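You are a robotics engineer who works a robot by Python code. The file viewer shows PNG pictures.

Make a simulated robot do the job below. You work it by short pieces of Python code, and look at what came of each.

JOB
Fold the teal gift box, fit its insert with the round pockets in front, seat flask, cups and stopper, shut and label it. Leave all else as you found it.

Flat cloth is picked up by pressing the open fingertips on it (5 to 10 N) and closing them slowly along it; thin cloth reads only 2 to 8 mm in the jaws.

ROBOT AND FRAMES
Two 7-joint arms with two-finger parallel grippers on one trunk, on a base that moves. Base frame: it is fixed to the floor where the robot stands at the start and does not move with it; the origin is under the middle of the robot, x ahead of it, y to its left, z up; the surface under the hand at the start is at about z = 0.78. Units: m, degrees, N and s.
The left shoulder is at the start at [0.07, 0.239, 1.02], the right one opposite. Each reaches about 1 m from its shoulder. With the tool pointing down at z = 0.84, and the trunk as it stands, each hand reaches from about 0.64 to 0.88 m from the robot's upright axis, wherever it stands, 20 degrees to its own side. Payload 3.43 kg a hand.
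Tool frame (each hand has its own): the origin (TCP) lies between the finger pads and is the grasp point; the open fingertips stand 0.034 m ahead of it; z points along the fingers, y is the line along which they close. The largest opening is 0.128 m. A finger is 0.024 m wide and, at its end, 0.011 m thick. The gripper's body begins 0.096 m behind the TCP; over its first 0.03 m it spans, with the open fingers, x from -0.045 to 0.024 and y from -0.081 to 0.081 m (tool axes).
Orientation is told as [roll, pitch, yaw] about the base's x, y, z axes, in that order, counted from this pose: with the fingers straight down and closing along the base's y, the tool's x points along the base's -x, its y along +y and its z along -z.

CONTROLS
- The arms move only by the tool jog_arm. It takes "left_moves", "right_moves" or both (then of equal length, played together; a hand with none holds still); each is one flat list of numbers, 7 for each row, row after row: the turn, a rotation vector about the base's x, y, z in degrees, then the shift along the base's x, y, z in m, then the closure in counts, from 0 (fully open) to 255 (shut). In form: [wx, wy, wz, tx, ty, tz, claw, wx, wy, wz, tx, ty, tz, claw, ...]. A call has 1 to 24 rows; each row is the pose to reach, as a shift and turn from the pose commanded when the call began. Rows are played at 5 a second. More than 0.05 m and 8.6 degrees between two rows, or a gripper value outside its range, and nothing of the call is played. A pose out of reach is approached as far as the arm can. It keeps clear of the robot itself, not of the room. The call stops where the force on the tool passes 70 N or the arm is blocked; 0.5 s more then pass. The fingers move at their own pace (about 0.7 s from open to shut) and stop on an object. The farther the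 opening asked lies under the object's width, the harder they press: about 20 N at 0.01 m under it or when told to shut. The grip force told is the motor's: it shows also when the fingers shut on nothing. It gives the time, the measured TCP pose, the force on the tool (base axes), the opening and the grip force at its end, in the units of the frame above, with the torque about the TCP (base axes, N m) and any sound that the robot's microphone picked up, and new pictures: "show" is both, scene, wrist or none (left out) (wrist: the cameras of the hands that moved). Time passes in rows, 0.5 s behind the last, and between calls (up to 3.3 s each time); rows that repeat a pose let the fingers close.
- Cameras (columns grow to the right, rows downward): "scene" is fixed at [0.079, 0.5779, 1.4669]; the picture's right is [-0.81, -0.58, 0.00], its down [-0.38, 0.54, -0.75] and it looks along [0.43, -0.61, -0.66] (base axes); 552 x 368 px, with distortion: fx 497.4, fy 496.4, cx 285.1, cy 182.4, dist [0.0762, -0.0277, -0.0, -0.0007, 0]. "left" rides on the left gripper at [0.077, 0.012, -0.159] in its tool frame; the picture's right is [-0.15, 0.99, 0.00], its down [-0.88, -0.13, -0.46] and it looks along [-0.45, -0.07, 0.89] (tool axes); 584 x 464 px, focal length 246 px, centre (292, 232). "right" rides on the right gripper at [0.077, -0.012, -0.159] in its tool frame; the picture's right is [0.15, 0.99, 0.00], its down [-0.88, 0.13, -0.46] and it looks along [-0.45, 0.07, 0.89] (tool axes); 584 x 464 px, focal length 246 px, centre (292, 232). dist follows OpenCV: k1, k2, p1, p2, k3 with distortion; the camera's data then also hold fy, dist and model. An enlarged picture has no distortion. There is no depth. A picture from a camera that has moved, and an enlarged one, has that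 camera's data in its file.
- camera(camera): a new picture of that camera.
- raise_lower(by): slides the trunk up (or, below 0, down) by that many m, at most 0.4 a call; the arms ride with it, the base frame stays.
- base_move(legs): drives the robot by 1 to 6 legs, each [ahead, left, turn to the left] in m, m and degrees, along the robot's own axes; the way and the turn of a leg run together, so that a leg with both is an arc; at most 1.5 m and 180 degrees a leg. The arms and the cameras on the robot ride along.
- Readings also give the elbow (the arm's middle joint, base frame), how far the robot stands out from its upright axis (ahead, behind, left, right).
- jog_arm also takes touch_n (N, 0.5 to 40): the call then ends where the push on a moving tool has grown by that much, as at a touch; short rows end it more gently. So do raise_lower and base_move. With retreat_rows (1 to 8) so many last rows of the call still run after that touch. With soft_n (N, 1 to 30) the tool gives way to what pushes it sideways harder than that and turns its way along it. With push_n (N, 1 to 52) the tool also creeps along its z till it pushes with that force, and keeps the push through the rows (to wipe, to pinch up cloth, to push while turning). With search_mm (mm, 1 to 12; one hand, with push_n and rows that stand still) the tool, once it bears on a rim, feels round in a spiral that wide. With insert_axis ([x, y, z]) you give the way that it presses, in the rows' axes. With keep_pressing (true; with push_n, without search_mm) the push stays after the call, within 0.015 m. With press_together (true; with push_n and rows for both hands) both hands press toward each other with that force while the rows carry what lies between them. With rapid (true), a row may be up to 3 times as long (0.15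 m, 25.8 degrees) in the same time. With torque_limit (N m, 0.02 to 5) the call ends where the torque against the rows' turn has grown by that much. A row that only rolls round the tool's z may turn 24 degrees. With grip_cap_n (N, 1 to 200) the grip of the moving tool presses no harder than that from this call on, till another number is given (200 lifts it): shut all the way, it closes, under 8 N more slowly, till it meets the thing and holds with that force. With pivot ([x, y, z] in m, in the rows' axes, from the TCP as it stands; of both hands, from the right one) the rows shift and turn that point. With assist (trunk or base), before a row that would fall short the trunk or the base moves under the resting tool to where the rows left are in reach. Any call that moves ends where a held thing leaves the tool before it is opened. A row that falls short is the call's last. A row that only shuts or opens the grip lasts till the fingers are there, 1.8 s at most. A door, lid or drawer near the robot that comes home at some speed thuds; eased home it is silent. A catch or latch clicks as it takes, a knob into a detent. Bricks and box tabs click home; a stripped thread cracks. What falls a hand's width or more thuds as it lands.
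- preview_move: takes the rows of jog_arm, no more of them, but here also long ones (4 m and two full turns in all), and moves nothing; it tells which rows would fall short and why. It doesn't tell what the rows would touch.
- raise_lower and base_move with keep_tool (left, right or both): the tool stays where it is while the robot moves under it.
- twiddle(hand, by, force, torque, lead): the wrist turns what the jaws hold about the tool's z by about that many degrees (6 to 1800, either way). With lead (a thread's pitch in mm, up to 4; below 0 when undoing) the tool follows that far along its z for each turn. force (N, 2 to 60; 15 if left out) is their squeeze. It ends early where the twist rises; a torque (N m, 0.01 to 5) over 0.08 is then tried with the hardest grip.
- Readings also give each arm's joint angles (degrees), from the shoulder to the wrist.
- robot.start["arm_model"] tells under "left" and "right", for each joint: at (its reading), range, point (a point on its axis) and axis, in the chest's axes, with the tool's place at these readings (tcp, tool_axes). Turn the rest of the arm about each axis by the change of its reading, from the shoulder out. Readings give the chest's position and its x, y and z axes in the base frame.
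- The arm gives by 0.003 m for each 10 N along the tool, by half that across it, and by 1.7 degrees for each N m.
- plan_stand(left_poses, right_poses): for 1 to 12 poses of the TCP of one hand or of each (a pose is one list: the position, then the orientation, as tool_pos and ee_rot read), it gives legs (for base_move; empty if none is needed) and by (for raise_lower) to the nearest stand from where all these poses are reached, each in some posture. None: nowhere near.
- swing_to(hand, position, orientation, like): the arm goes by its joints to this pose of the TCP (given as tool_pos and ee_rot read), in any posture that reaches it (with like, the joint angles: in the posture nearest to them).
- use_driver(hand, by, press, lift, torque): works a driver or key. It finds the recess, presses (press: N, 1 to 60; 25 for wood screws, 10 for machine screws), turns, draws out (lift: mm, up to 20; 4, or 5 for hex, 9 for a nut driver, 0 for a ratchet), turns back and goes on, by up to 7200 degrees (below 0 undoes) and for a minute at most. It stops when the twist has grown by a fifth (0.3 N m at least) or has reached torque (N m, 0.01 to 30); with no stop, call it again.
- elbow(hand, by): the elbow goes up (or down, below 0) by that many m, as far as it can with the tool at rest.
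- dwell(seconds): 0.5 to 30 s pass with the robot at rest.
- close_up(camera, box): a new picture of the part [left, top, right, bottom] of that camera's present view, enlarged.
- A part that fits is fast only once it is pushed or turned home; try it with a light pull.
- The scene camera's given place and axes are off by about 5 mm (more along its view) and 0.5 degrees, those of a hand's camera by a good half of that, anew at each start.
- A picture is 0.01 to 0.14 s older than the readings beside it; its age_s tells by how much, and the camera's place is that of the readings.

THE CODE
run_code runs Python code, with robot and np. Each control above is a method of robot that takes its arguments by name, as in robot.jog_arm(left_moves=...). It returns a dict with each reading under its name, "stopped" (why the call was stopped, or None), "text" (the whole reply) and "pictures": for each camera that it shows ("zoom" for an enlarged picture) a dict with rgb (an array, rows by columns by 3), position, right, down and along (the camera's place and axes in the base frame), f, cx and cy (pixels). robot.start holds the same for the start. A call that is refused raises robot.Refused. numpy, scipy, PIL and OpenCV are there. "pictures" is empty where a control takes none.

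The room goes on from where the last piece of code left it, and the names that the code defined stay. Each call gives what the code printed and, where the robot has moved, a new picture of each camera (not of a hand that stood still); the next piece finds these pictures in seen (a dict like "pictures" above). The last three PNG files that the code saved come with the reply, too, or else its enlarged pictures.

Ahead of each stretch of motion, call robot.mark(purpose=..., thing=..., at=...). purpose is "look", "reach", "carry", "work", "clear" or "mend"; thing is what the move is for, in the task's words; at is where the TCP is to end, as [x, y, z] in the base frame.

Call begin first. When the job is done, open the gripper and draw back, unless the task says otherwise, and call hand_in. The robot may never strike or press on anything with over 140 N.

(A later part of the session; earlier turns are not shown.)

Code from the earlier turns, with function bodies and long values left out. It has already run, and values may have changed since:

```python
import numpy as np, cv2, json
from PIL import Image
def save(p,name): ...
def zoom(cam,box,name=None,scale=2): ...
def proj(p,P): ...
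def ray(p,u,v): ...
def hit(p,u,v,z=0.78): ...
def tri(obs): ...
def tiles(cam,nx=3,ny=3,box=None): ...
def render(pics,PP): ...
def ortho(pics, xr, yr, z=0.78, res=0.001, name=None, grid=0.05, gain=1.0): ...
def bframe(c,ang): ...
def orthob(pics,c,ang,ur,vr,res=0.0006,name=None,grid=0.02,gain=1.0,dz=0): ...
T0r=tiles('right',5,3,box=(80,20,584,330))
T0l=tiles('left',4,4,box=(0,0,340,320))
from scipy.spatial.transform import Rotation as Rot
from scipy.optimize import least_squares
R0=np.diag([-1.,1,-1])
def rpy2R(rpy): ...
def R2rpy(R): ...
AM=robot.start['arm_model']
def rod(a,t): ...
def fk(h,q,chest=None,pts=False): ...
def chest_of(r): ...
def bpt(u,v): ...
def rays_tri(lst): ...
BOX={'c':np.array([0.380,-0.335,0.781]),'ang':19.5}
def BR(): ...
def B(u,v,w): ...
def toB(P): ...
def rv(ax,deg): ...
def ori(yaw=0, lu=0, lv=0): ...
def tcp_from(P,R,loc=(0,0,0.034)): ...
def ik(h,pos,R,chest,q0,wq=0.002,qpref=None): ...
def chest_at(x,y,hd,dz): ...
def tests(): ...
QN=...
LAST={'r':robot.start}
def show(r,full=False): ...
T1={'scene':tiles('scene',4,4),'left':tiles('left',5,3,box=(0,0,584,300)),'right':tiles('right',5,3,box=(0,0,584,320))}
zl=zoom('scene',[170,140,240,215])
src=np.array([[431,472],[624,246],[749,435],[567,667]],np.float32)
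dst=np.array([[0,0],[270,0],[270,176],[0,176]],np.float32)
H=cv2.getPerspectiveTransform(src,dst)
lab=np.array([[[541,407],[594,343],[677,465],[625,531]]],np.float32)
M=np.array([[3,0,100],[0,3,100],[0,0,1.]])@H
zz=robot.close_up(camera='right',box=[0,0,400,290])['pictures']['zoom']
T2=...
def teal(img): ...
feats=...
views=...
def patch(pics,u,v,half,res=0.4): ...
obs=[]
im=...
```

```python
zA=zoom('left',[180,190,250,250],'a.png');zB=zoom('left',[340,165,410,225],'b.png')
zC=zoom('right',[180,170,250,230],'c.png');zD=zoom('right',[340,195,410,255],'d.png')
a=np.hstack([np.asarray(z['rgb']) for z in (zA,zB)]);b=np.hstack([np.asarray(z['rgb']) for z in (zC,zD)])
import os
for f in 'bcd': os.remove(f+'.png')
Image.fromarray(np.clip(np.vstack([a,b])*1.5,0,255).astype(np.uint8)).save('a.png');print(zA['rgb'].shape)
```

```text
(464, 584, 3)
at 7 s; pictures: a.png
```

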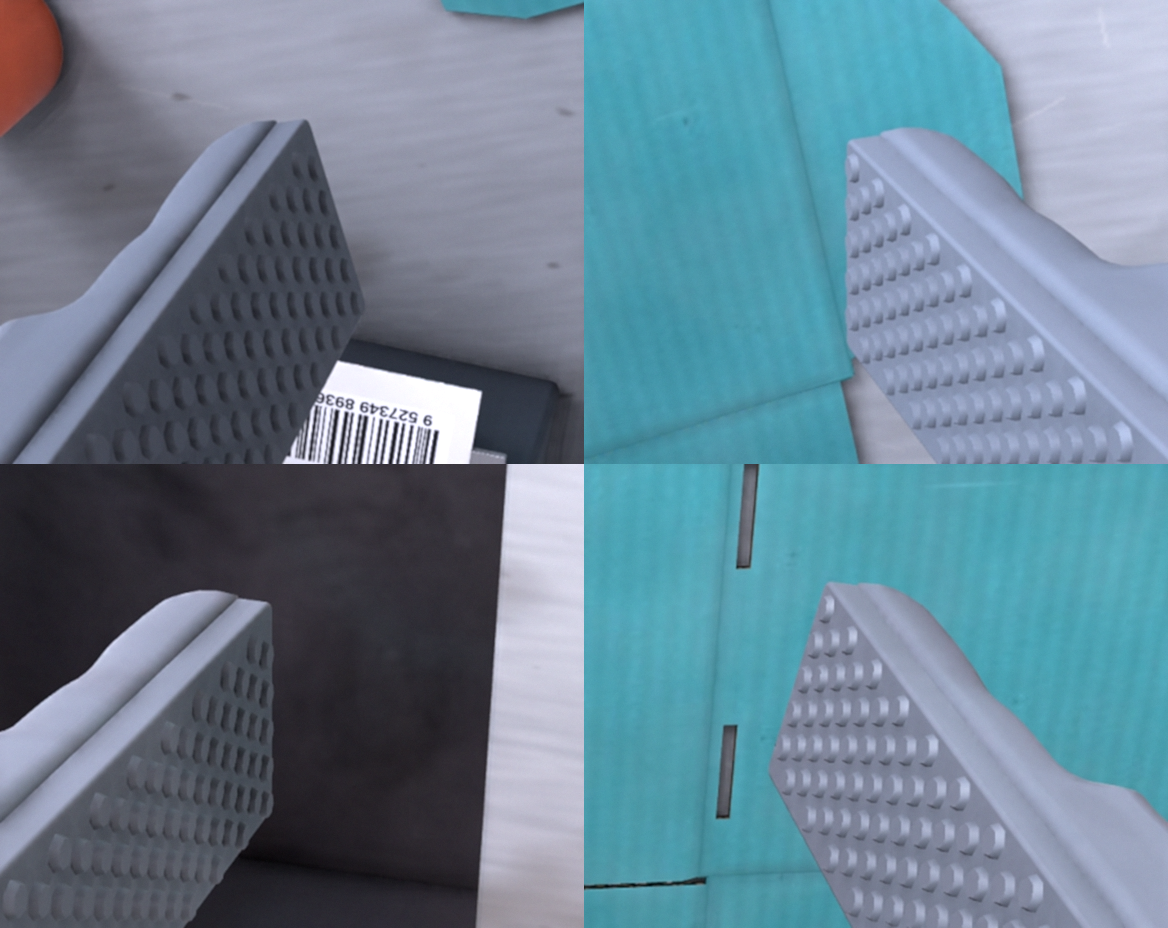

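```python
def camR(p): return np.stack([p['right'],p['down'],p['along']],1)
def orthn(M):
    U,_,Vt=np.linalg.svd(M);return U@Vt
def corr(p,c):
    M=camR(p);q=dict(p);q['position']=p['position']+M@c[:3];M2=M@Rot.from_rotvec(c[3:6]).as_matrix()
    q['right'],q['down'],q['along']=M2.T;return q
tipobs=[('left',zA,306,121,1,-1),('left',zA,365,311,-1,-1),('left',zB,847-584,141,1,1),('left',zB,847-584,346,-1,1),
        ('right',zC,271,602-464,1,-1),('right',zC,271,810-464,-1,-1),('right',zD,829-584,582-464,1,1),('right',zD,769-584,771-464,-1,1)]
rr=LAST['r']
O=[(fi,vi,P) for fi,vi,P in obs if not (vi==6 and fi==9)]
cnt=np.bincount([o[0] for o in O],minlength=len(feats));O=[o for o in O if cnt[o[0]]>=2]
ci={'left':0,'right':1,'scene':2}
def nrm(p,P):
    d=(P-p['position'])@camR(p);return d[:2]/d[2]
meas=[nrm(views[vi][1][0],P) for fi,vi,P in O]
def res(x):
    C=x[:18].reshape(3,6);z=x[18];a,b=x[19:21];F=x[21:21+2*len(feats)].reshape(-1,2);V=x[21+2*len(feats):].reshape(-1,6);out=[]
    ps=[corr(v[1][0],C[ci[v[0]]]+V[i]) for i,v in enumerate(views)]
    for (fi,vi,P),m in zip(O,meas): out+=list((nrm(ps[vi],np.array([*F[fi],z]))-m)/0.0008)
    for h,zp,u,v,sx,sy in tipobs:
        P=np.array(rr[h+'_tool_pos'])+rpy2R(rr[h+'_ee_rot'])@np.array([sx*a,sy*b,0.034])
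        out+=list((nrm(corr(zp,C[ci[h]]),P)-np.array([u-zp['cx'],v-zp['cy']])/zp['f'])/0.003)
    out+=list((C/np.array([[.002,.002,.003,.004,.004,.004]]*2+[[.004,.004,.006,.007,.007,.007]])).ravel())
    out+=[(z-0.782)/0.005,(a-0.0115)/0.002,(b-0.0645)/0.001]
    out+=list((V/np.array([.0004]*3+[.0006]*3)).ravel())
    out+=list(((F-F0)/0.05).ravel())
    return np.array(out)
F0=np.array([B(u,v,0)[:2] for u,v in feats])
x0=np.concatenate([np.zeros(18),[0.781,0.0115,0.0645],F0.ravel(),np.zeros(6*len(views))])
sol=least_squares(res,x0,x_scale=1e-3);x=sol.x
CAL={k:x[:18].reshape(3,6)[i] for k,i in ci.items()}
for k in CAL: print(k,(CAL[k][:3]*1000).round(1),np.degrees(CAL[k][3:]).round(2))
print('z,a,b',x[18:21],'rms',np.sqrt(np.mean(sol.fun[:2*len(O)]**2)), 'tips',sol.fun[2*len(O):2*len(O)+16].round(1))
def cal(cam,pics): return [corr(p,CAL[cam]) for p in pics] if isinstance(pics,list) else corr(pics,CAL[cam])
BOX['c'][2]=x[18]
orthob(cal('left',T2['left']),BOX['c'],BOX['ang'],(-0.2,0.42),(-0.32,0.32),res=0.0005,name='a.png',gain=1.3)
orthob(cal('right',T0r),BOX['c'],BOX['ang'],(-0.2,0.2),(-0.32,0.32),res=0.0005,name='b.png',gain=1.2)
```

```text
left [-3.5 -0.3 -1.7] [-0.36  0.09  0.1 ]
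right [1.8 0.  2. ] [ 0.34  0.02 -0.06]
scene [5.5 0.7 4. ] [0.18 0.25 0.66]
z,a,b [0.78157309 0.01169478 0.06451564] rms 0.35353831549328174 tips [-0.3 -0.5 -0.4 -0.6 -0.4  0.1 -0.4  0.2  0.2  0.2  0.1  0.   0.3  0.
  0.4  0.3]
at 7 s; pictures: a.png, b.png
```

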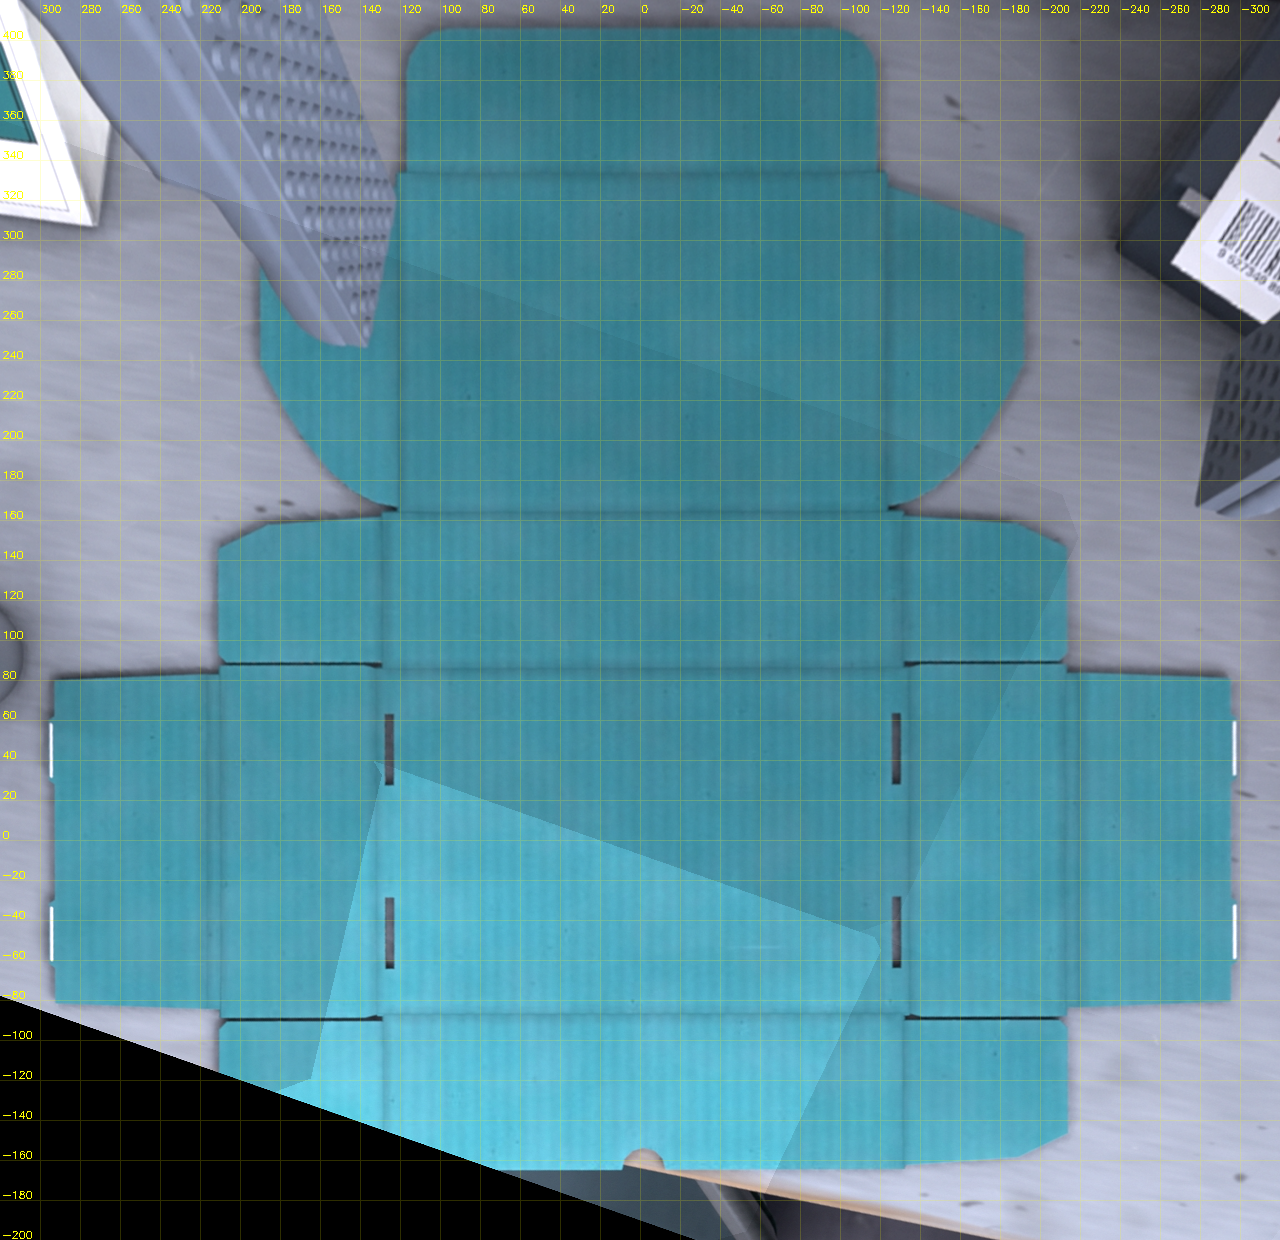

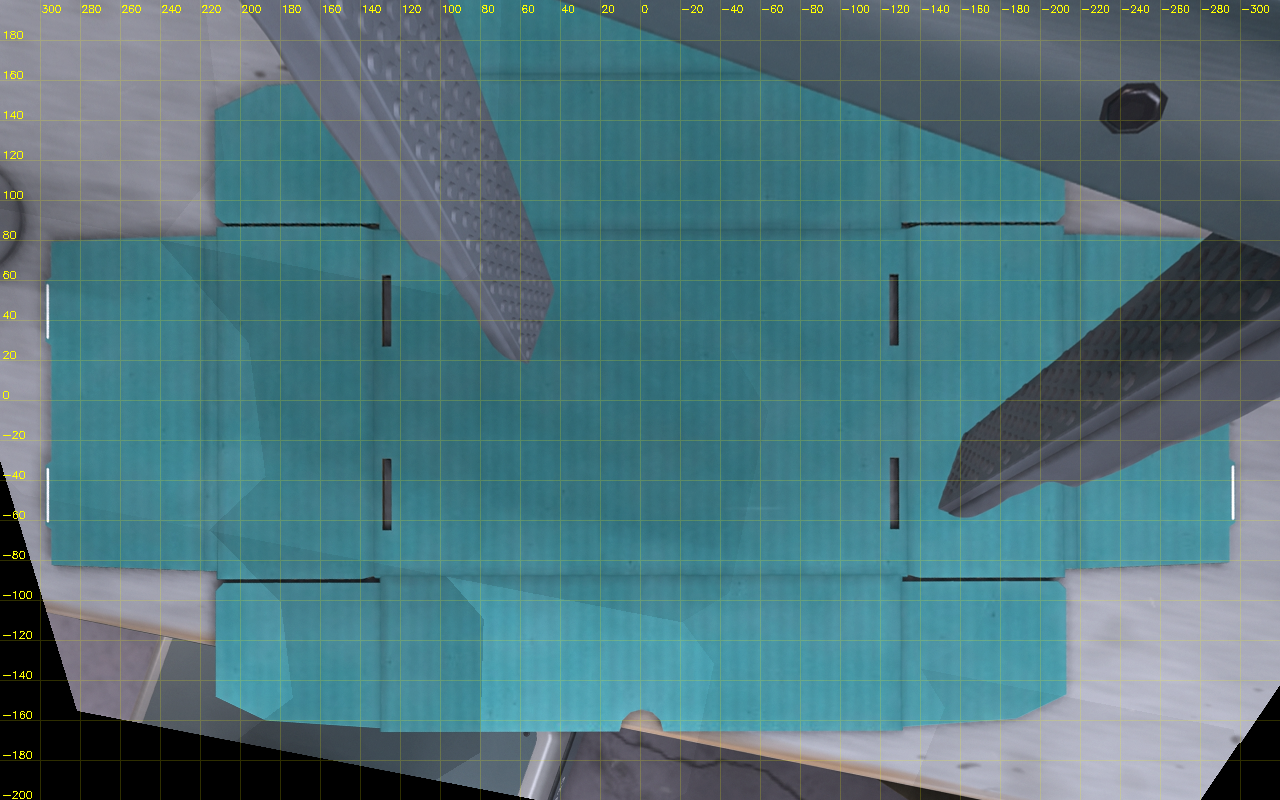

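```python
BOX['c']=B(-0.5,-0.4,0);BOX['ang']=19.6
zoom('scene',[350,195,450,255],'a.png');zoom('scene',[215,125,335,200],'b.png');zoom('scene',[410,150,502,230],'c.png')
```

```text
at 7 s; pictures: a.png, b.png, c.png
```

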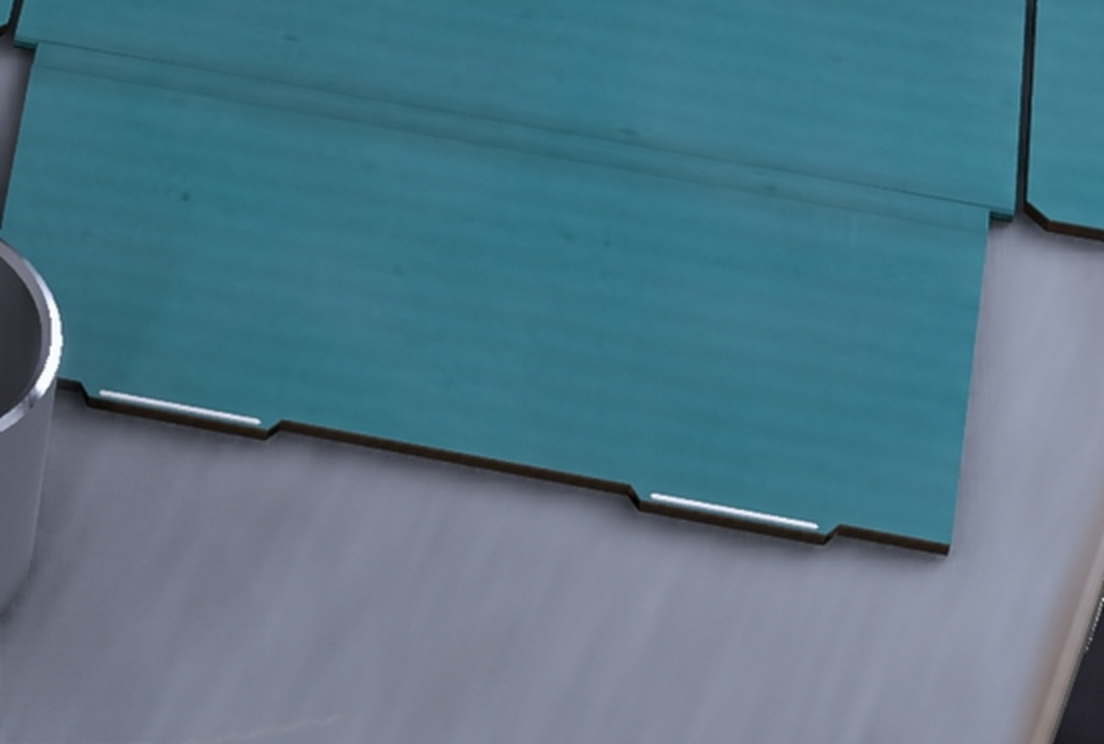

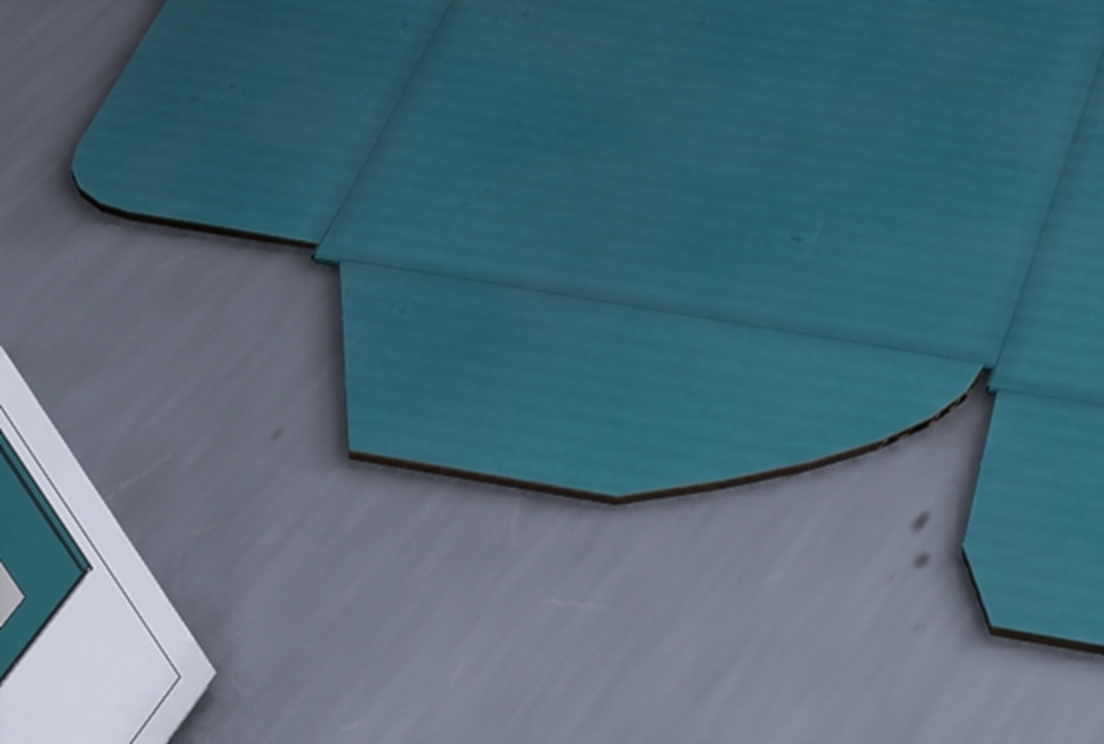

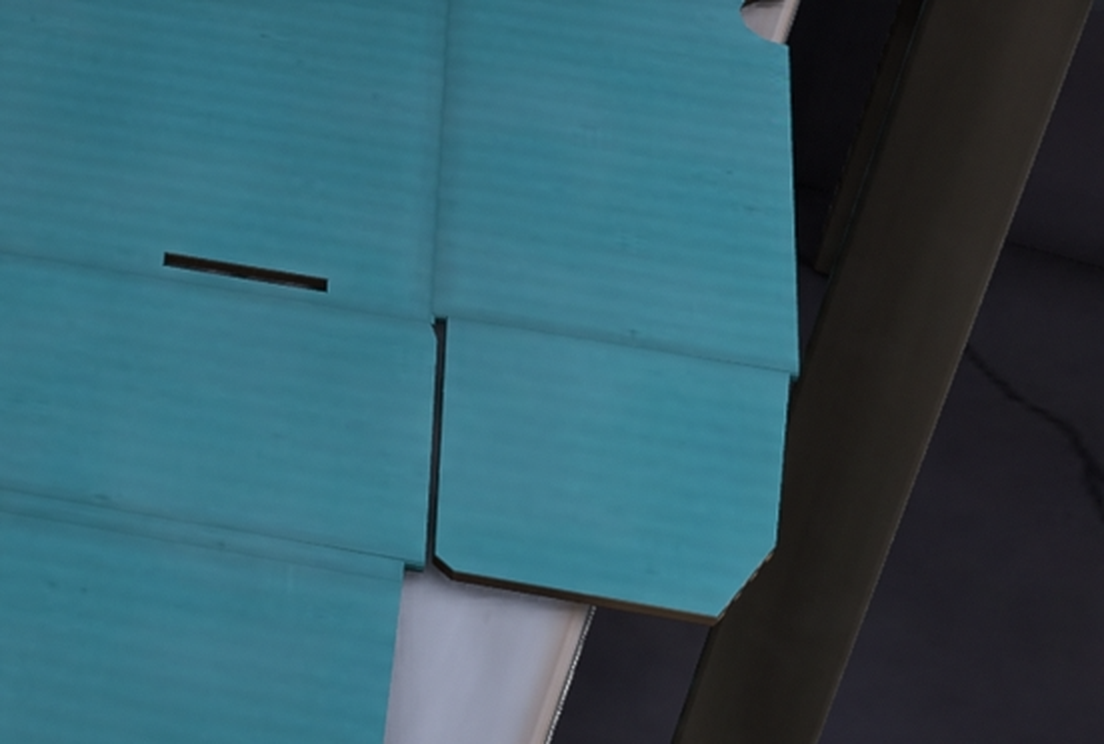

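```python
from scipy.spatial.transform import Slerp
def ori2(yaw=0,lu=0,lv=0): return BR()@rv('v',lu)@rv('u',-lv)@rv('w',yaw)@R0
def claw(wmm): return float(np.clip(255*(1-wmm/128.),0,255))
CMD={};GR={'left':0.,'right':0.}
def meas_pose(h,r=None):
    r=r or LAST['r'];return np.array(r[h+'_tool_pos'],float),rpy2R(r[h+'_ee_rot'])
def sync(*hs):
    for h in hs or ('left','right'): CMD[h]=meas_pose(h)
sync()
def K(P,R,g=None,loc=(0,0,34)):
    return (tcp_from(P,R,np.array(loc)/1000.),R,g)
def rotang(A,Bm): return np.degrees(np.linalg.norm(Rot.from_matrix(A@Bm.T).as_rotvec()))
def dense(h,keys,step=0.04,astep=7.0):
    p,R=CMD[h];g=GR[h];P=[p];Rs=[R];G=[g];S=[0.]
    for k in keys:
        st=k[3] if len(k)>3 else step
        d=max(np.linalg.norm(k[0]-P[-1])/st,rotang(k[1],Rs[-1])/astep,1e-3)
        gg=G[-1] if k[2] is None else k[2]
        d=max(d,abs(gg-G[-1])/80.)
        P.append(k[0]);Rs.append(k[1]);G.append(gg);S.append(S[-1]+d)
    return np.array(P),Rot.from_matrix(np.array(Rs)),np.array(G),np.array(S)
def sample(D,n,ease=True):
    P,Rs,G,S=D;t=np.arange(1,n+1)/n
    if ease and n>=5:
        w=np.ones(n);w[0]=0.6;w[-1]=0.45;w[-2]=0.85;t=np.cumsum(w)/w.sum()
    ss=np.clip(t*S[-1],0,S[-1]);sl=Slerp(S,Rs)(ss).as_matrix()
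    return [(np.array([np.interp(x,S,P[:,i]) for i in range(3)]),sl[j],float(np.interp(x,S,G))) for j,x in enumerate(ss)]
def plan(left=None,right=None,step=0.04,astep=7.0,hold=0,n=None,ease=True):
    Ds={h:dense(h,k,step,astep) for h,k in (('left',left),('right',right)) if k}
    m=max(D[3][-1] for D in Ds.values())
    n=n or int(np.ceil(m+(1.1 if m>4 and ease else 0)))
    out={h:sample(D,n,ease) for h,D in Ds.items()}
    return {h:v+[v[-1]]*hold for h,v in out.items()}
def flat(h,rows):
    p0,Rc=CMD[h];o=[]
    for p,R,g in rows: o+=list(np.degrees(Rot.from_matrix(R@Rc.T).as_rotvec()))+list(p-p0)+[g]
    return [float(x) for x in o]
def prev(pl):
    n=len(next(iter(pl.values())));idx=list(range(n)) if n<=24 else list(np.linspace(0,n-1,24).round().astype(int))
    r=robot.preview_move(**{h+'_moves':flat(h,[v[i] for i in idx]) for h,v in pl.items()});print(n,'rows;',r['text']);return r
def run(pl,quiet=False,**kw):
    n=len(next(iter(pl.values())));parts=int(np.ceil(n/24));ed=np.linspace(0,n,parts+1).round().astype(int)
    for a,b in zip(ed[:-1],ed[1:]):
        r=robot.jog_arm(**{h+'_moves':flat(h,v[a:b]) for h,v in pl.items()},**kw);LAST['r']=r
        for h,v in pl.items():
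            CMD[h]=(v[b-1][0],v[b-1][1]);GR[h]=v[b-1][2]
            if r['stopped'] or 'push_n' in kw or 'soft_n' in kw: sync(h)
        if r['stopped']: break
        if b<n: show(r)
    if not quiet: show(r)
    return r
# gripper model for clearance checks
def gboxes(wmm):
    a=wmm/2
    return [((-12,12),(a,a+11),(-6,34)),((-12,12),(-a-11,-a),(-6,34)),((-13,13),(a,a+17),(-96,-6)),((-13,13),(-a-17,-a),(-96,-6)),
            ((-45,26),(-81,81),(-126,-96)),((-45,32),(-75,75),(-165,-126)),((-45,45),(-45,45),(-290,-165)),((40,100),(-35,35),(-190,-140))]
def gpts(p,R,g,st=8):
    out=[]
    for bx in gboxes(128*(1-g/255)):
        ax=[np.linspace(a,b,max(2,int((b-a)/st)+1)) for a,b in bx];G=np.stack(np.meshgrid(*ax,indexing='ij'),-1)
        m=np.zeros(G.shape[:3],bool);m[[0,-1]]=1;m[:,[0,-1]]=1;m[:,:,[0,-1]]=1;out.append(G[m])
    return p+np.vstack(out)@R.T/1000
from scipy.spatial import cKDTree
def handgap(pl):
    n=len(next(iter(pl.values())));o=[]
    for i in range(n):
        a,b=[gpts(*(pl[h][i] if h in pl else (*CMD[h],GR[h])),st=12) for h in ('left','right')]
        o.append(int(cKDTree(a).query(b)[0].min()*1000))
    return o
RL=ori2(0,-28,10)
def front_key(th,rad=62,R=RL,v=108):
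    t=np.radians(th);return K(B(-86.3-rad*np.cos(t),v,-1.5+rad*np.sin(t)),R,255,loc=(-12,0,34))
RH=ori(0,0,0)
pl=plan(left=[K(B(-120,110,200),ori2(0,-15,6),180),K(B(-182,108,40),RL,255,loc=(-12,0,34)),K(B(-178,108,-10),RL,255,loc=(-12,0,34))],
        right=[K(B(-10,-110,120),RH,claw(50)),K(B(5,-70,30),RH,claw(50)),K(B(5,-70,5),RH,claw(50))+(0.02,)])
prev(pl);print(handgap(pl))
```

```text
16 rows; left hand would fall short: row 9, 10, 11, 12, 13, 14, 15, 16 (row 9: joint 4 at its end (1 is at the shoulder); short by 0.025 m and 1.0 degrees; another posture of the arm reaches the last pose; with assist the robot looks for a place from which the rows are in reach)
[177, 148, 126, 112, 106, 101, 100, 100, 109, 119, 126, 128, 136, 152, 153, 155]
at 7 s; pictures: scene
```

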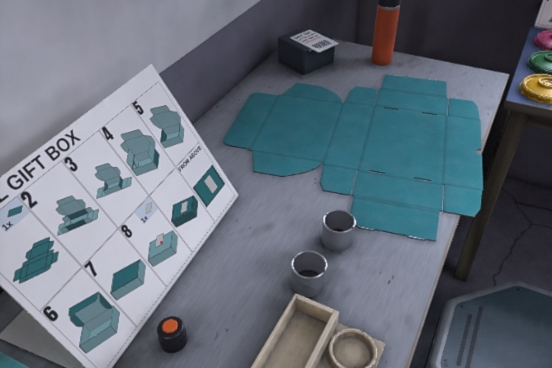

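```python
def qtrack(pl,h,every=1):
    q=np.array(LAST['r'][h+'_joint angles']);ch=chest_of(LAST['r']);o=[]
    for p,R,g in pl[h][::every]:
        q,ep,er,mg=ik(h,p,R,ch,q,wq=0.02);o.append((q.round().astype(int).tolist(),round(ep*1000),round(er)))
    return o
RL=ori2(0,-22,0)
pl=plan(left=[K(B(-60,110,130),ori2(0,-5,0),200),K(B(-150,110,45),ori2(0,-15,0),255,loc=(-12,0,34)),K(B(-178,110,20),RL,255,loc=(-12,0,34)),K(B(-176,110,-12),RL,255,loc=(-12,0,34))],
        right=[K(B(-10,-110,120),RH,claw(50)),K(B(5,-70,30),RH,claw(50)),K(B(5,-70,5),RH,claw(50))+(0.02,)])
prev(pl);print(handgap(pl))
for x in qtrack(pl,'left',2): print(x)
for x in qtrack(pl,'right',3): print(x)
Image.new('RGB',(8,8)).save('a.png')
```

```text
16 rows; left hand would fall short: row 15, 16 (row 15: the arm would meet the robot's body; short by 0.026 m and 3.0 degrees; another posture of the arm reaches the last pose; with assist the robot looks for a place from which the rows are in reach)
[180, 155, 132, 113, 99, 91, 85, 80, 77, 72, 66, 84, 88, 109, 128, 130]
([106, 5, -79, 88, -74, 102, -93], 0, 0)
([103, 9, -84, 102, -77, 95, -84], 0, 0)
([99, 13, -89, 113, -83, 90, -74], 0, 0)
([95, 14, -94, 123, -91, 87, -64], 0, 0)
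([89, 15, -100, 130, -101, 85, -55], 0, 0)
([83, 11, -107, 136, -114, 89, -41], 0, 0)
([75, 1, -116, 138, -126, 97, -27], 0, 0)
([67, -9, -128, 135, -136, 106, -16], 0, 0)
([84, 76, -52, 137, -66, 112, -114], 0, 0)
([79, 67, -61, 139, -78, 105, -111], 0, 0)
([74, 56, -70, 136, -92, 101, -109], 0, 0)
([70, 46, -78, 128, -103, 96, -111], 0, 0)
([64, 39, -84, 119, -113, 90, -112], 0, 0)
([61, 36, -88, 114, -117, 86, -113], 0, 0)
at 7 s; pictures: scene, a.png
```

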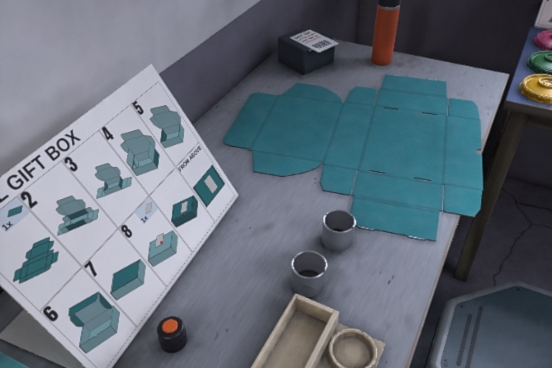

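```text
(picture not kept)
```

```python
def postures(h,p,R,j2s=(0,15,30,45,60,75,90)):
    ch=chest_of(LAST['r']);rg=np.array(AM[h]['range']);q=QN[h].copy()
    for j2 in j2s:
        def f(q):
            t,Rt=fk(h,q,ch);return np.concatenate([(t-p)*100,Rot.from_matrix(Rt@R.T).as_rotvec()*20,[(q[1]-j2)*0.02]])
        r=least_squares(f,np.clip(QN[h],rg[:,0]+1,rg[:,1]-1),bounds=(rg[:,0],rg[:,1]),max_nfev=80)
        P=fk(h,r.x,ch,True)[2]
        print('  ',r.x.round().astype(int).tolist(),'err %.2f'%np.linalg.norm(r.fun[:6]),'elbow',P[3].round(2))
k=K(B(-176,110,-12),RL,255,loc=(-12,0,34));postures('left',k[0],k[1])
k=K(B(-150,110,60),ori2(0,-12,0),255,loc=(-12,0,34));print('pre');postures('left',k[0],k[1])
k=K(B(5,-70,5),RH);print('right');postures('right',k[0],k[1])
```

```text
[54, 0, -120, 132, -147, 115, -32] err 0.00 elbow [ 0.28 -0.06  1.  ]
   [54, 0, -120, 133, -147, 115, -32] err 0.03 elbow [ 0.28 -0.06  1.  ]
   [54, 0, -120, 133, -147, 115, -33] err 0.05 elbow [ 0.28 -0.06  1.  ]
   [53, 0, -119, 133, -147, 115, -33] err 0.08 elbow [ 0.27 -0.06  1.  ]
   [53, 1, -119, 133, -147, 115, -33] err 0.11 elbow [ 0.27 -0.06  1.  ]
   [53, 1, -119, 133, -147, 115, -33] err 0.14 elbow [ 0.27 -0.06  1.  ]
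   [53, 1, -119, 133, -148, 115, -33] err 0.16 elbow [ 0.27 -0.06  1.  ]
pre
   [77, 0, -116, 139, -124, 95, -25] err 0.00 elbow [ 0.35 -0.05  1.16]
   [57, 7, -100, 139, -131, 115, -41] err 0.01 elbow [ 0.29 -0.01  1.03]
   [57, 7, -100, 139, -131, 115, -41] err 0.03 elbow [ 0.29 -0.01  1.03]
   [57, 7, -100, 139, -131, 115, -41] err 0.05 elbow [ 0.29 -0.01  1.03]
   [56, 7, -100, 139, -131, 115, -41] err 0.07 elbow [ 0.29 -0.01  1.03]
   [56, 7, -100, 139, -131, 115, -42] err 0.08 elbow [ 0.29 -0.01  1.03]
   [56, 7, -100, 139, -131, 115, -42] err 0.10 elbow [ 0.29 -0.01  1.03]
right
   [102, 16, -147, 114, -103, 37, -92] err 0.02 elbow [ 0.44 -0.6   1.33]
   [102, 16, -147, 114, -103, 37, -92] err 0.00 elbow [ 0.44 -0.6   1.33]
   [87, 30, -123, 114, -108, 60, -101] err 0.00 elbow [ 0.42 -0.69  1.23]
   [63, 36, -90, 114, -117, 85, -112] err 0.01 elbow [ 0.37 -0.73  1.1 ]
   [63, 36, -90, 114, -117, 84, -112] err 0.02 elbow [ 0.37 -0.73  1.1 ]
   [63, 36, -90, 114, -117, 84, -112] err 0.03 elbow [ 0.37 -0.73  1.1 ]
   [63, 36, -90, 114, -117, 84, -112] err 0.05 elbow [ 0.37 -0.73  1.1 ]
at 7 s; pictures: none, as the robot has not moved
```

```python
RL=ori2(90,-20,0);NEAR=(0,64,34)
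def front_key(th,rad=62,R=None,v=108,g=0):
    t=np.radians(th);return K(B(-86.3-rad*np.cos(t),v,-1.5+rad*np.sin(t)),RL if R is None else R,g,loc=NEAR)
pl=plan(left=[K(B(-70,125,160),ori2(55,-5,0),0),K(B(-176,110,50),ori2(90,-16,0),0,loc=NEAR),K(B(-176,108,15),RL,0,loc=NEAR),K(B(-174,108,-14),RL,0,loc=NEAR)],
        right=[K(B(-10,-150,130),RH,claw(45)),K(B(5,-82,35),RH,claw(45)),K(B(5,-82,5),RH,claw(45))+(0.02,)])
prev(pl);print(handgap(pl))
for x in qtrack(pl,'left',3): print(x)
pl2=plan(left=[pl['left'][-1]]+[front_key(t) for t in range(-12,125,12)],right=[pl['right'][-1]],n=40)
prev(pl2);print(handgap(pl2)[-14:])
Image.new('RGB',(8,8)).save('a.png')
```

```text
18 rows; every row is in reach
[185, 167, 152, 139, 130, 124, 119, 115, 116, 121, 120, 113, 102, 85, 69, 68, 72, 71]
([106, 5, -80, 88, -74, 102, -90], 0, 0)
([103, 12, -86, 108, -78, 93, -59], 0, 0)
([98, 16, -92, 124, -87, 87, -28], 0, 0)
([89, 17, -99, 135, -101, 87, 3], 0, 0)
([81, 12, -104, 139, -116, 94, 32], 0, 0)
([72, 5, -112, 137, -129, 102, 56], 0, 0)
40 rows; every row is in reach
[84, 89, 94, 100, 96, 79, 77, 72, 64, 54, 48, 47, 45, 44]
at 7 s; pictures: scene, a.png
```

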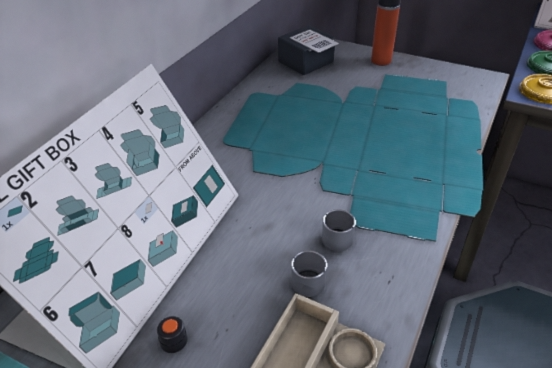

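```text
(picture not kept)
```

```python
pl=plan(left=[K(B(-70,125,160),ori2(55,-5,0),0),K(B(-172,110,50),ori2(90,-16,0),0,loc=NEAR),K(B(-173,108,12),RL,0,loc=NEAR),K(B(-161,108,-25),RL,0,loc=NEAR)+(0.02,)],
        right=[K(B(-10,-150,130),RH,claw(45)),K(B(5,-82,35),RH,claw(45)),K(B(5,-82,5),RH,claw(45))+(0.02,)])
print(robot.preview_move(**{h+'_moves':flat(h,v) for h,v in pl.items()})['text'])
robot.mark(purpose='reach',thing='teal gift box: floor and front wall',at=list(pl['left'][-1][0]))
r=run(pl)
```

```text
every row is in reach
t 11.6 stopped: None
  left tcp [0.2349, -0.2706, 0.811] rot [-19.8, 0.1, 109.8] tipB [-103.1  109.7   -2.6] F_B [ 0.2 -0.4  0.6] w 0.1279 g 0.1 q [71, 4, -122, 131, -137, 96, 58]
  right tcp [0.4123, -0.4108, 0.8207] rot [0.1, -0.2, 19.6] tipB [  5.6 -81.8   5.1] F_B [-0.5  0.5 -0.7] w 0.0456 g 0.0 q [54, 37, -78, 115, -120, 92, -116]
  > left joints allow a turn about the tool's z of: [260.0, -140.0]
  > right joints allow a turn about the tool's z of: [300.0, -60.0]
at 12 s; pictures: scene, right, left
```

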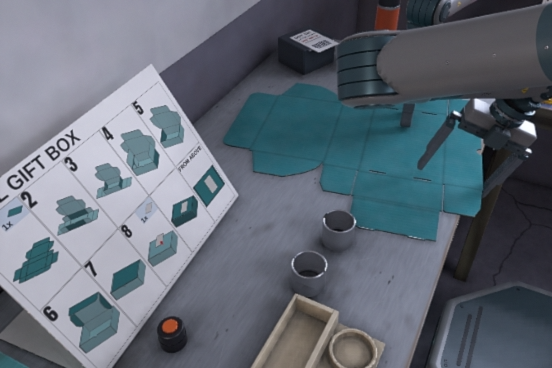

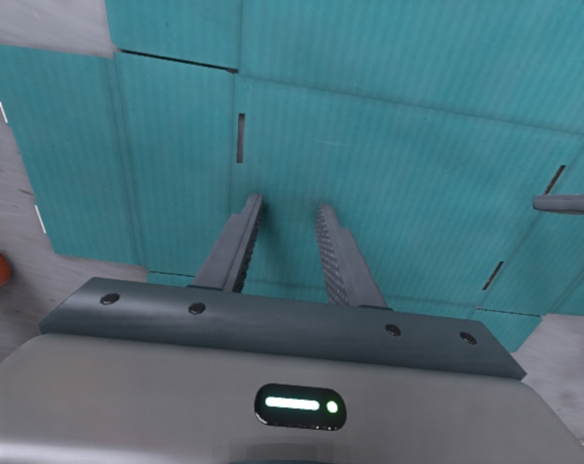

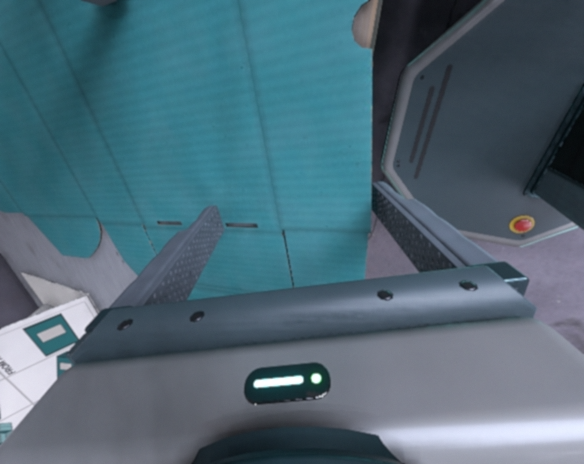

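```python
def still(h,n=2,g=None): return {h:[(CMD[h][0],CMD[h][1],GR[h] if g is None else g)]*n}
robot.mark(purpose='work',thing='teal gift box: hold the floor down',at=list(K(B(5,-82,0),RH)[0]))
r=run(still('right',3),push_n=18,keep_pressing=True)
print(toB(CMD['left'][0]),toB(meas_pose('left')[0]))
```

```text
t 12.4 stopped: None
  left tcp [0.2338, -0.2704, 0.8111] rot [-19.9, 0.1, 109.8] tipB [-104.   110.3   -2.4] F_B [0.1 0.1 0.1] w 0.1279 g 0.1 q [71, 4, -122, 131, -137, 96, 58]
  right tcp [0.4125, -0.4105, 0.8163] rot [0.0, -0.4, 19.5] tipB [  6.  -81.6   0.7] F_B [-0.6 -1.6 24.1] w 0.0457 g 0.0 q [54, 37, -79, 114, -121, 91, -117]
  > right joints allow a turn about the tool's z of: [310.0, -60.0]
[-112.48835714  108.           28.83883828] [-115.55793082  110.29905767   29.52691064]
at 12 s; pictures: scene, right
```

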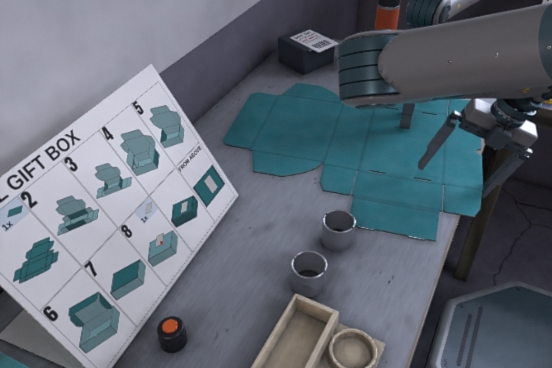

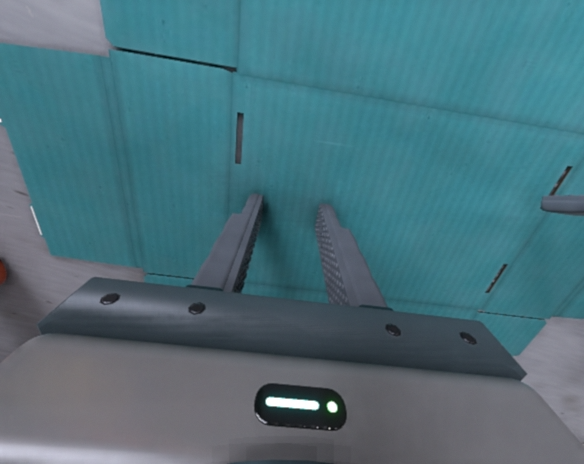

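```python
BOX['c'][2]+=0.0008
sync('left')
def fkey(th,s=22,R=None,v=108,pre=0.5):
    R=RL if R is None else R
    t=np.radians(th)
    if th<=66:
        e=np.array([-86.3,v,-1.5])+78.3*np.array([-np.cos(t),0,np.sin(t)])+1.5*np.array([-np.sin(t),0,-np.cos(t)])+[pre,0,0]
        return K(B(*e),R,0,loc=(0,64,34-s))
    rad=58
    e=np.array([-86.3,v,-1.5])+rad*np.array([-np.cos(t),0,np.sin(t)])+1.5*np.array([-np.sin(t),0,-np.cos(t)])
    return K(B(*e),R,0,loc=(0,64,34))
keys=[fkey(0)+(0.008,)]+[fkey(t)+(0.010,) for t in (6,12,18,24,32,40)]+[fkey(t)+(0.014,) for t in (50,60,72,84,96,106,115)]
pl=plan(left=keys,hold=3)
print(len(pl['left']),handgap(pl))
robot.mark(purpose='work',thing='teal gift box: fold the front wall up',at=list(pl['left'][-1][0]))
r=run(pl)
```

```text
17 [63, 61, 60, 59, 58, 57, 55, 55, 56, 55, 49, 45, 44, 44, 44, 44, 44]
t 15.9 stopped: None
  left tcp [0.3312, -0.2409, 0.8897] rot [-19.4, -0.1, 109.5] tipB [ -2.6 105.5  75.3] F_B [-5.  -0.7  0.8] w 0.1279 g 0.0 q [84, 13, -113, 129, -125, 88, 44]
  right tcp [0.4133, -0.4074, 0.8173] rot [0.0, -0.5, 19.3] tipB [  7.9 -79.    0.9] F_B [ 3.   0.6 17.3] w 0.0454 g 0.0 q [54, 37, -78, 114, -121, 91, -116]
  > left joints allow a turn about the tool's z of: [240.0, -150.0]
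at 16 s; pictures: scene, left
```

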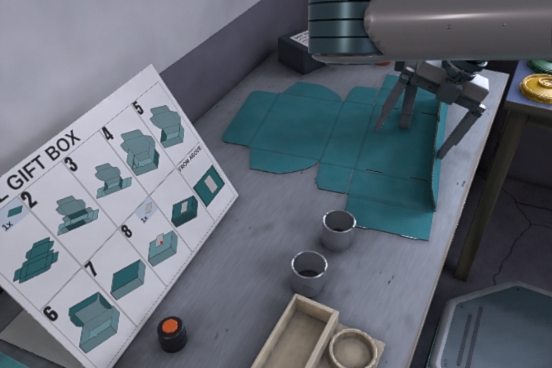

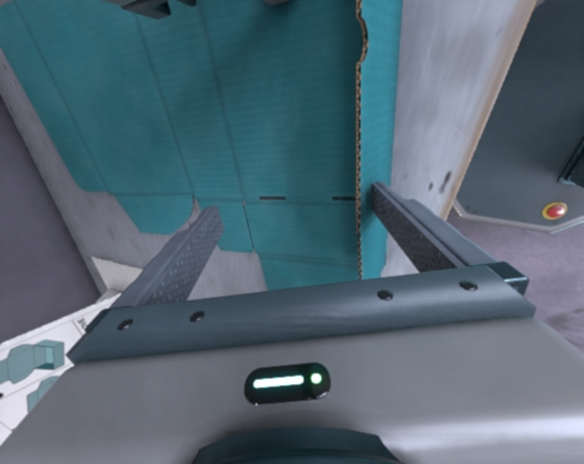

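```python
ANG=dict(front=0,back=0,efl=0,efr=0,ebl=0,ebr=0,sl=0,sr=0,pl=0,pr=0,il=0,ir=0,lid=0,dl=0,dr=0,tuck=0)
def HT(axis,pt,deg):
    R=rod(axis,np.radians(deg));T=np.eye(4);T[:3,:3]=R;T[:3,3]=np.array(pt)-R@np.array(pt,float);return T
HW=-1.5
def frames(A):
    T={'floor':np.eye(4)}
    T['front']=HT([0,1,0],[-86.3,0,HW],A['front']);T['back']=HT([0,-1,0],[86.3,0,HW],A['back'])
    T['lid']=T['back']@HT([0,-1,0],[164.6,0,HW],A['lid']);T['tuck']=T['lid']@HT([0,-1,0],[334,0,HW],A['tuck'])
    for n,sg in (('l',1),('r',-1)):
        ax=[sg,0,0]
        T['ef'+n]=T['front']@HT(ax,[0,sg*130,HW],A['ef'+n]);T['eb'+n]=T['back']@HT(ax,[0,sg*130,HW],A['eb'+n])
        T['s'+n]=HT(ax,[0,sg*133.3,HW],A['s'+n]);T['p'+n]=T['s'+n]@HT(ax,[0,sg*211.5,HW],A['p'+n]);T['i'+n]=T['p'+n]@HT(ax,[0,sg*218.5,HW],A['i'+n])
        T['d'+n]=T['lid']@HT(ax,[0,sg*122,HW],A['d'+n])
    return T
POLY={'floor':[(-86.3,-133.3),(86.3,-133.3),(86.3,133.3),(-86.3,133.3)],'front':[(-86.3,-130),(-164.6,-130),(-164.6,130),(-86.3,130)],
 'back':[(86.3,-130),(164.6,-130),(164.6,130),(86.3,130)],'lid':[(164.6,-122),(334,-122),(334,122),(164.6,122)],
 'tuck':[(334,-118),(388,-118),(401,-112),(406,-98),(406,98),(401,112),(388,118),(334,118)]}
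for n,sg in (('l',1),('r',-1)):
    for k,su in (('ef',-1),('eb',1)): POLY[k+n]=[(su*a,sg*b) for a,b in [(89.5,130),(162.5,130),(159,187),(147,212),(93,212),(89.5,209)]]
    POLY['s'+n]=[(a,sg*b) for a,b in [(-88,133.3),(88,133.3),(88,211.5),(-88,211.5)]]
    POLY['p'+n]=[(a,sg*b) for a,b in [(-84,211.5),(84,211.5),(84,218.5),(-84,218.5)]]
    POLY['i'+n]=[(a,sg*b) for a,b in [(-84,218.5),(84,218.5),(81,294),(62,294),(60,297),(31,297),(29,294),(-29,294),(-31,297),(-60,297),(-62,294),(-81,294)]]
    POLY['d'+n]=[(a,sg*b) for a,b in [(167,122),(170,134),(182,153),(205,172),(238,190.5),(303,190.5),(327,122)]]
SLOTS=[[(su*a,sg*b) for a,b in [(28.3,124.6),(63.5,124.6),(63.5,129),(28.3,129)]] for su in (1,-1) for sg in (1,-1)]
def ppt(name,u,v,w=0,A=None):
    return (frames(A or ANG)[name]@np.array([u,v,w,1.]))[:3]
def wire(A=None,w=0):
    T=frames(A or ANG);out=[]
    for k,P in list(POLY.items())+[('floor',s_) for s_ in SLOTS]:
        Q=np.array([[a,b,w,1] for a,b in P])@T[k].T;out.append((k,np.array([B(*q[:3]) for q in Q])))
    return out
def look(cam,box=None,name='a.png',A=None,over=True,scale=2,gain=1.25,extra=None,only=None):
    z=robot.close_up(camera=cam,box=list(box))['pictures']['zoom'] if box is not None else robot.close_up(camera=cam,box=[0,0,552,368] if cam=='scene' else [0,0,584,464])['pictures']['zoom']
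    z=cal(cam,z);im=cv2.resize(np.clip(np.asarray(z['rgb'])*gain,0,255).astype(np.uint8),None,fx=scale,fy=scale,interpolation=cv2.INTER_CUBIC)
    Ls=([Q for k,Q in wire(A) if only is None or k in only] if over else [])+(extra or [])
    for Q in Ls:
        uv,d=proj(z,Q)
        if (d>0.02).all(): cv2.polylines(im,[np.round((uv*scale-0.5)*16).astype(np.int32)],True,(255,80,40),1,cv2.LINE_AA,4)
    if name: Image.fromarray(im).save(name)
    z['scale']=scale
    return z
def fitpose(obs,free=(),pose=True,z=False,A=None,verbose=True):
    # obs: (picture, x, y in the enlarged picture, panel, u, v[, w])
    A=dict(A or ANG);c0=BOX['c'].copy();a0=BOX['ang']
    def setx(x):
        if pose: BOX['c']=c0+np.array([x[0],x[1],x[3] if z else 0])/1000;BOX['ang']=a0+x[2]
        for i,k in enumerate(free): A[k]=x[4+i]
    def f(x):
        setx(x);T=frames(A);o=[]
        for ob in obs:
            p,px,py,k,u,v=ob[:6];w=ob[6] if len(ob)>6 else 0
            P=B(*(T[k]@np.array([u,v,w,1.]))[:3]);uv,d=proj(p,P)
            o+=list((uv-np.array([px,py])/p.get('scale',1))*d/p['f']*1000)
        return np.array(o+list(x[:4]*1e-3)+list((x[4:]-xi[4:])*1e-3))
    xi=np.array([0,0,0,0]+[A[k] for k in free],float)
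    r=least_squares(f,xi,diff_step=None,x_scale=1.0);setx(r.x)
    for k in free: ANG[k]=float(A[k])
    if verbose: print('box',BOX['c'].round(4),round(BOX['ang'],2),{k:round(A[k],1) for k in free},'res mm',r.fun[:2*len(obs)].round(1))
ANG['front']=105
zs=look('scene',[210,60,510,260],'a.png');zl=look('left',[100,0,500,300],'b.png');zr=look('right',[0,0,584,330],'c.png')
```

```text
at 16 s; pictures: a.png, b.png, c.png
```

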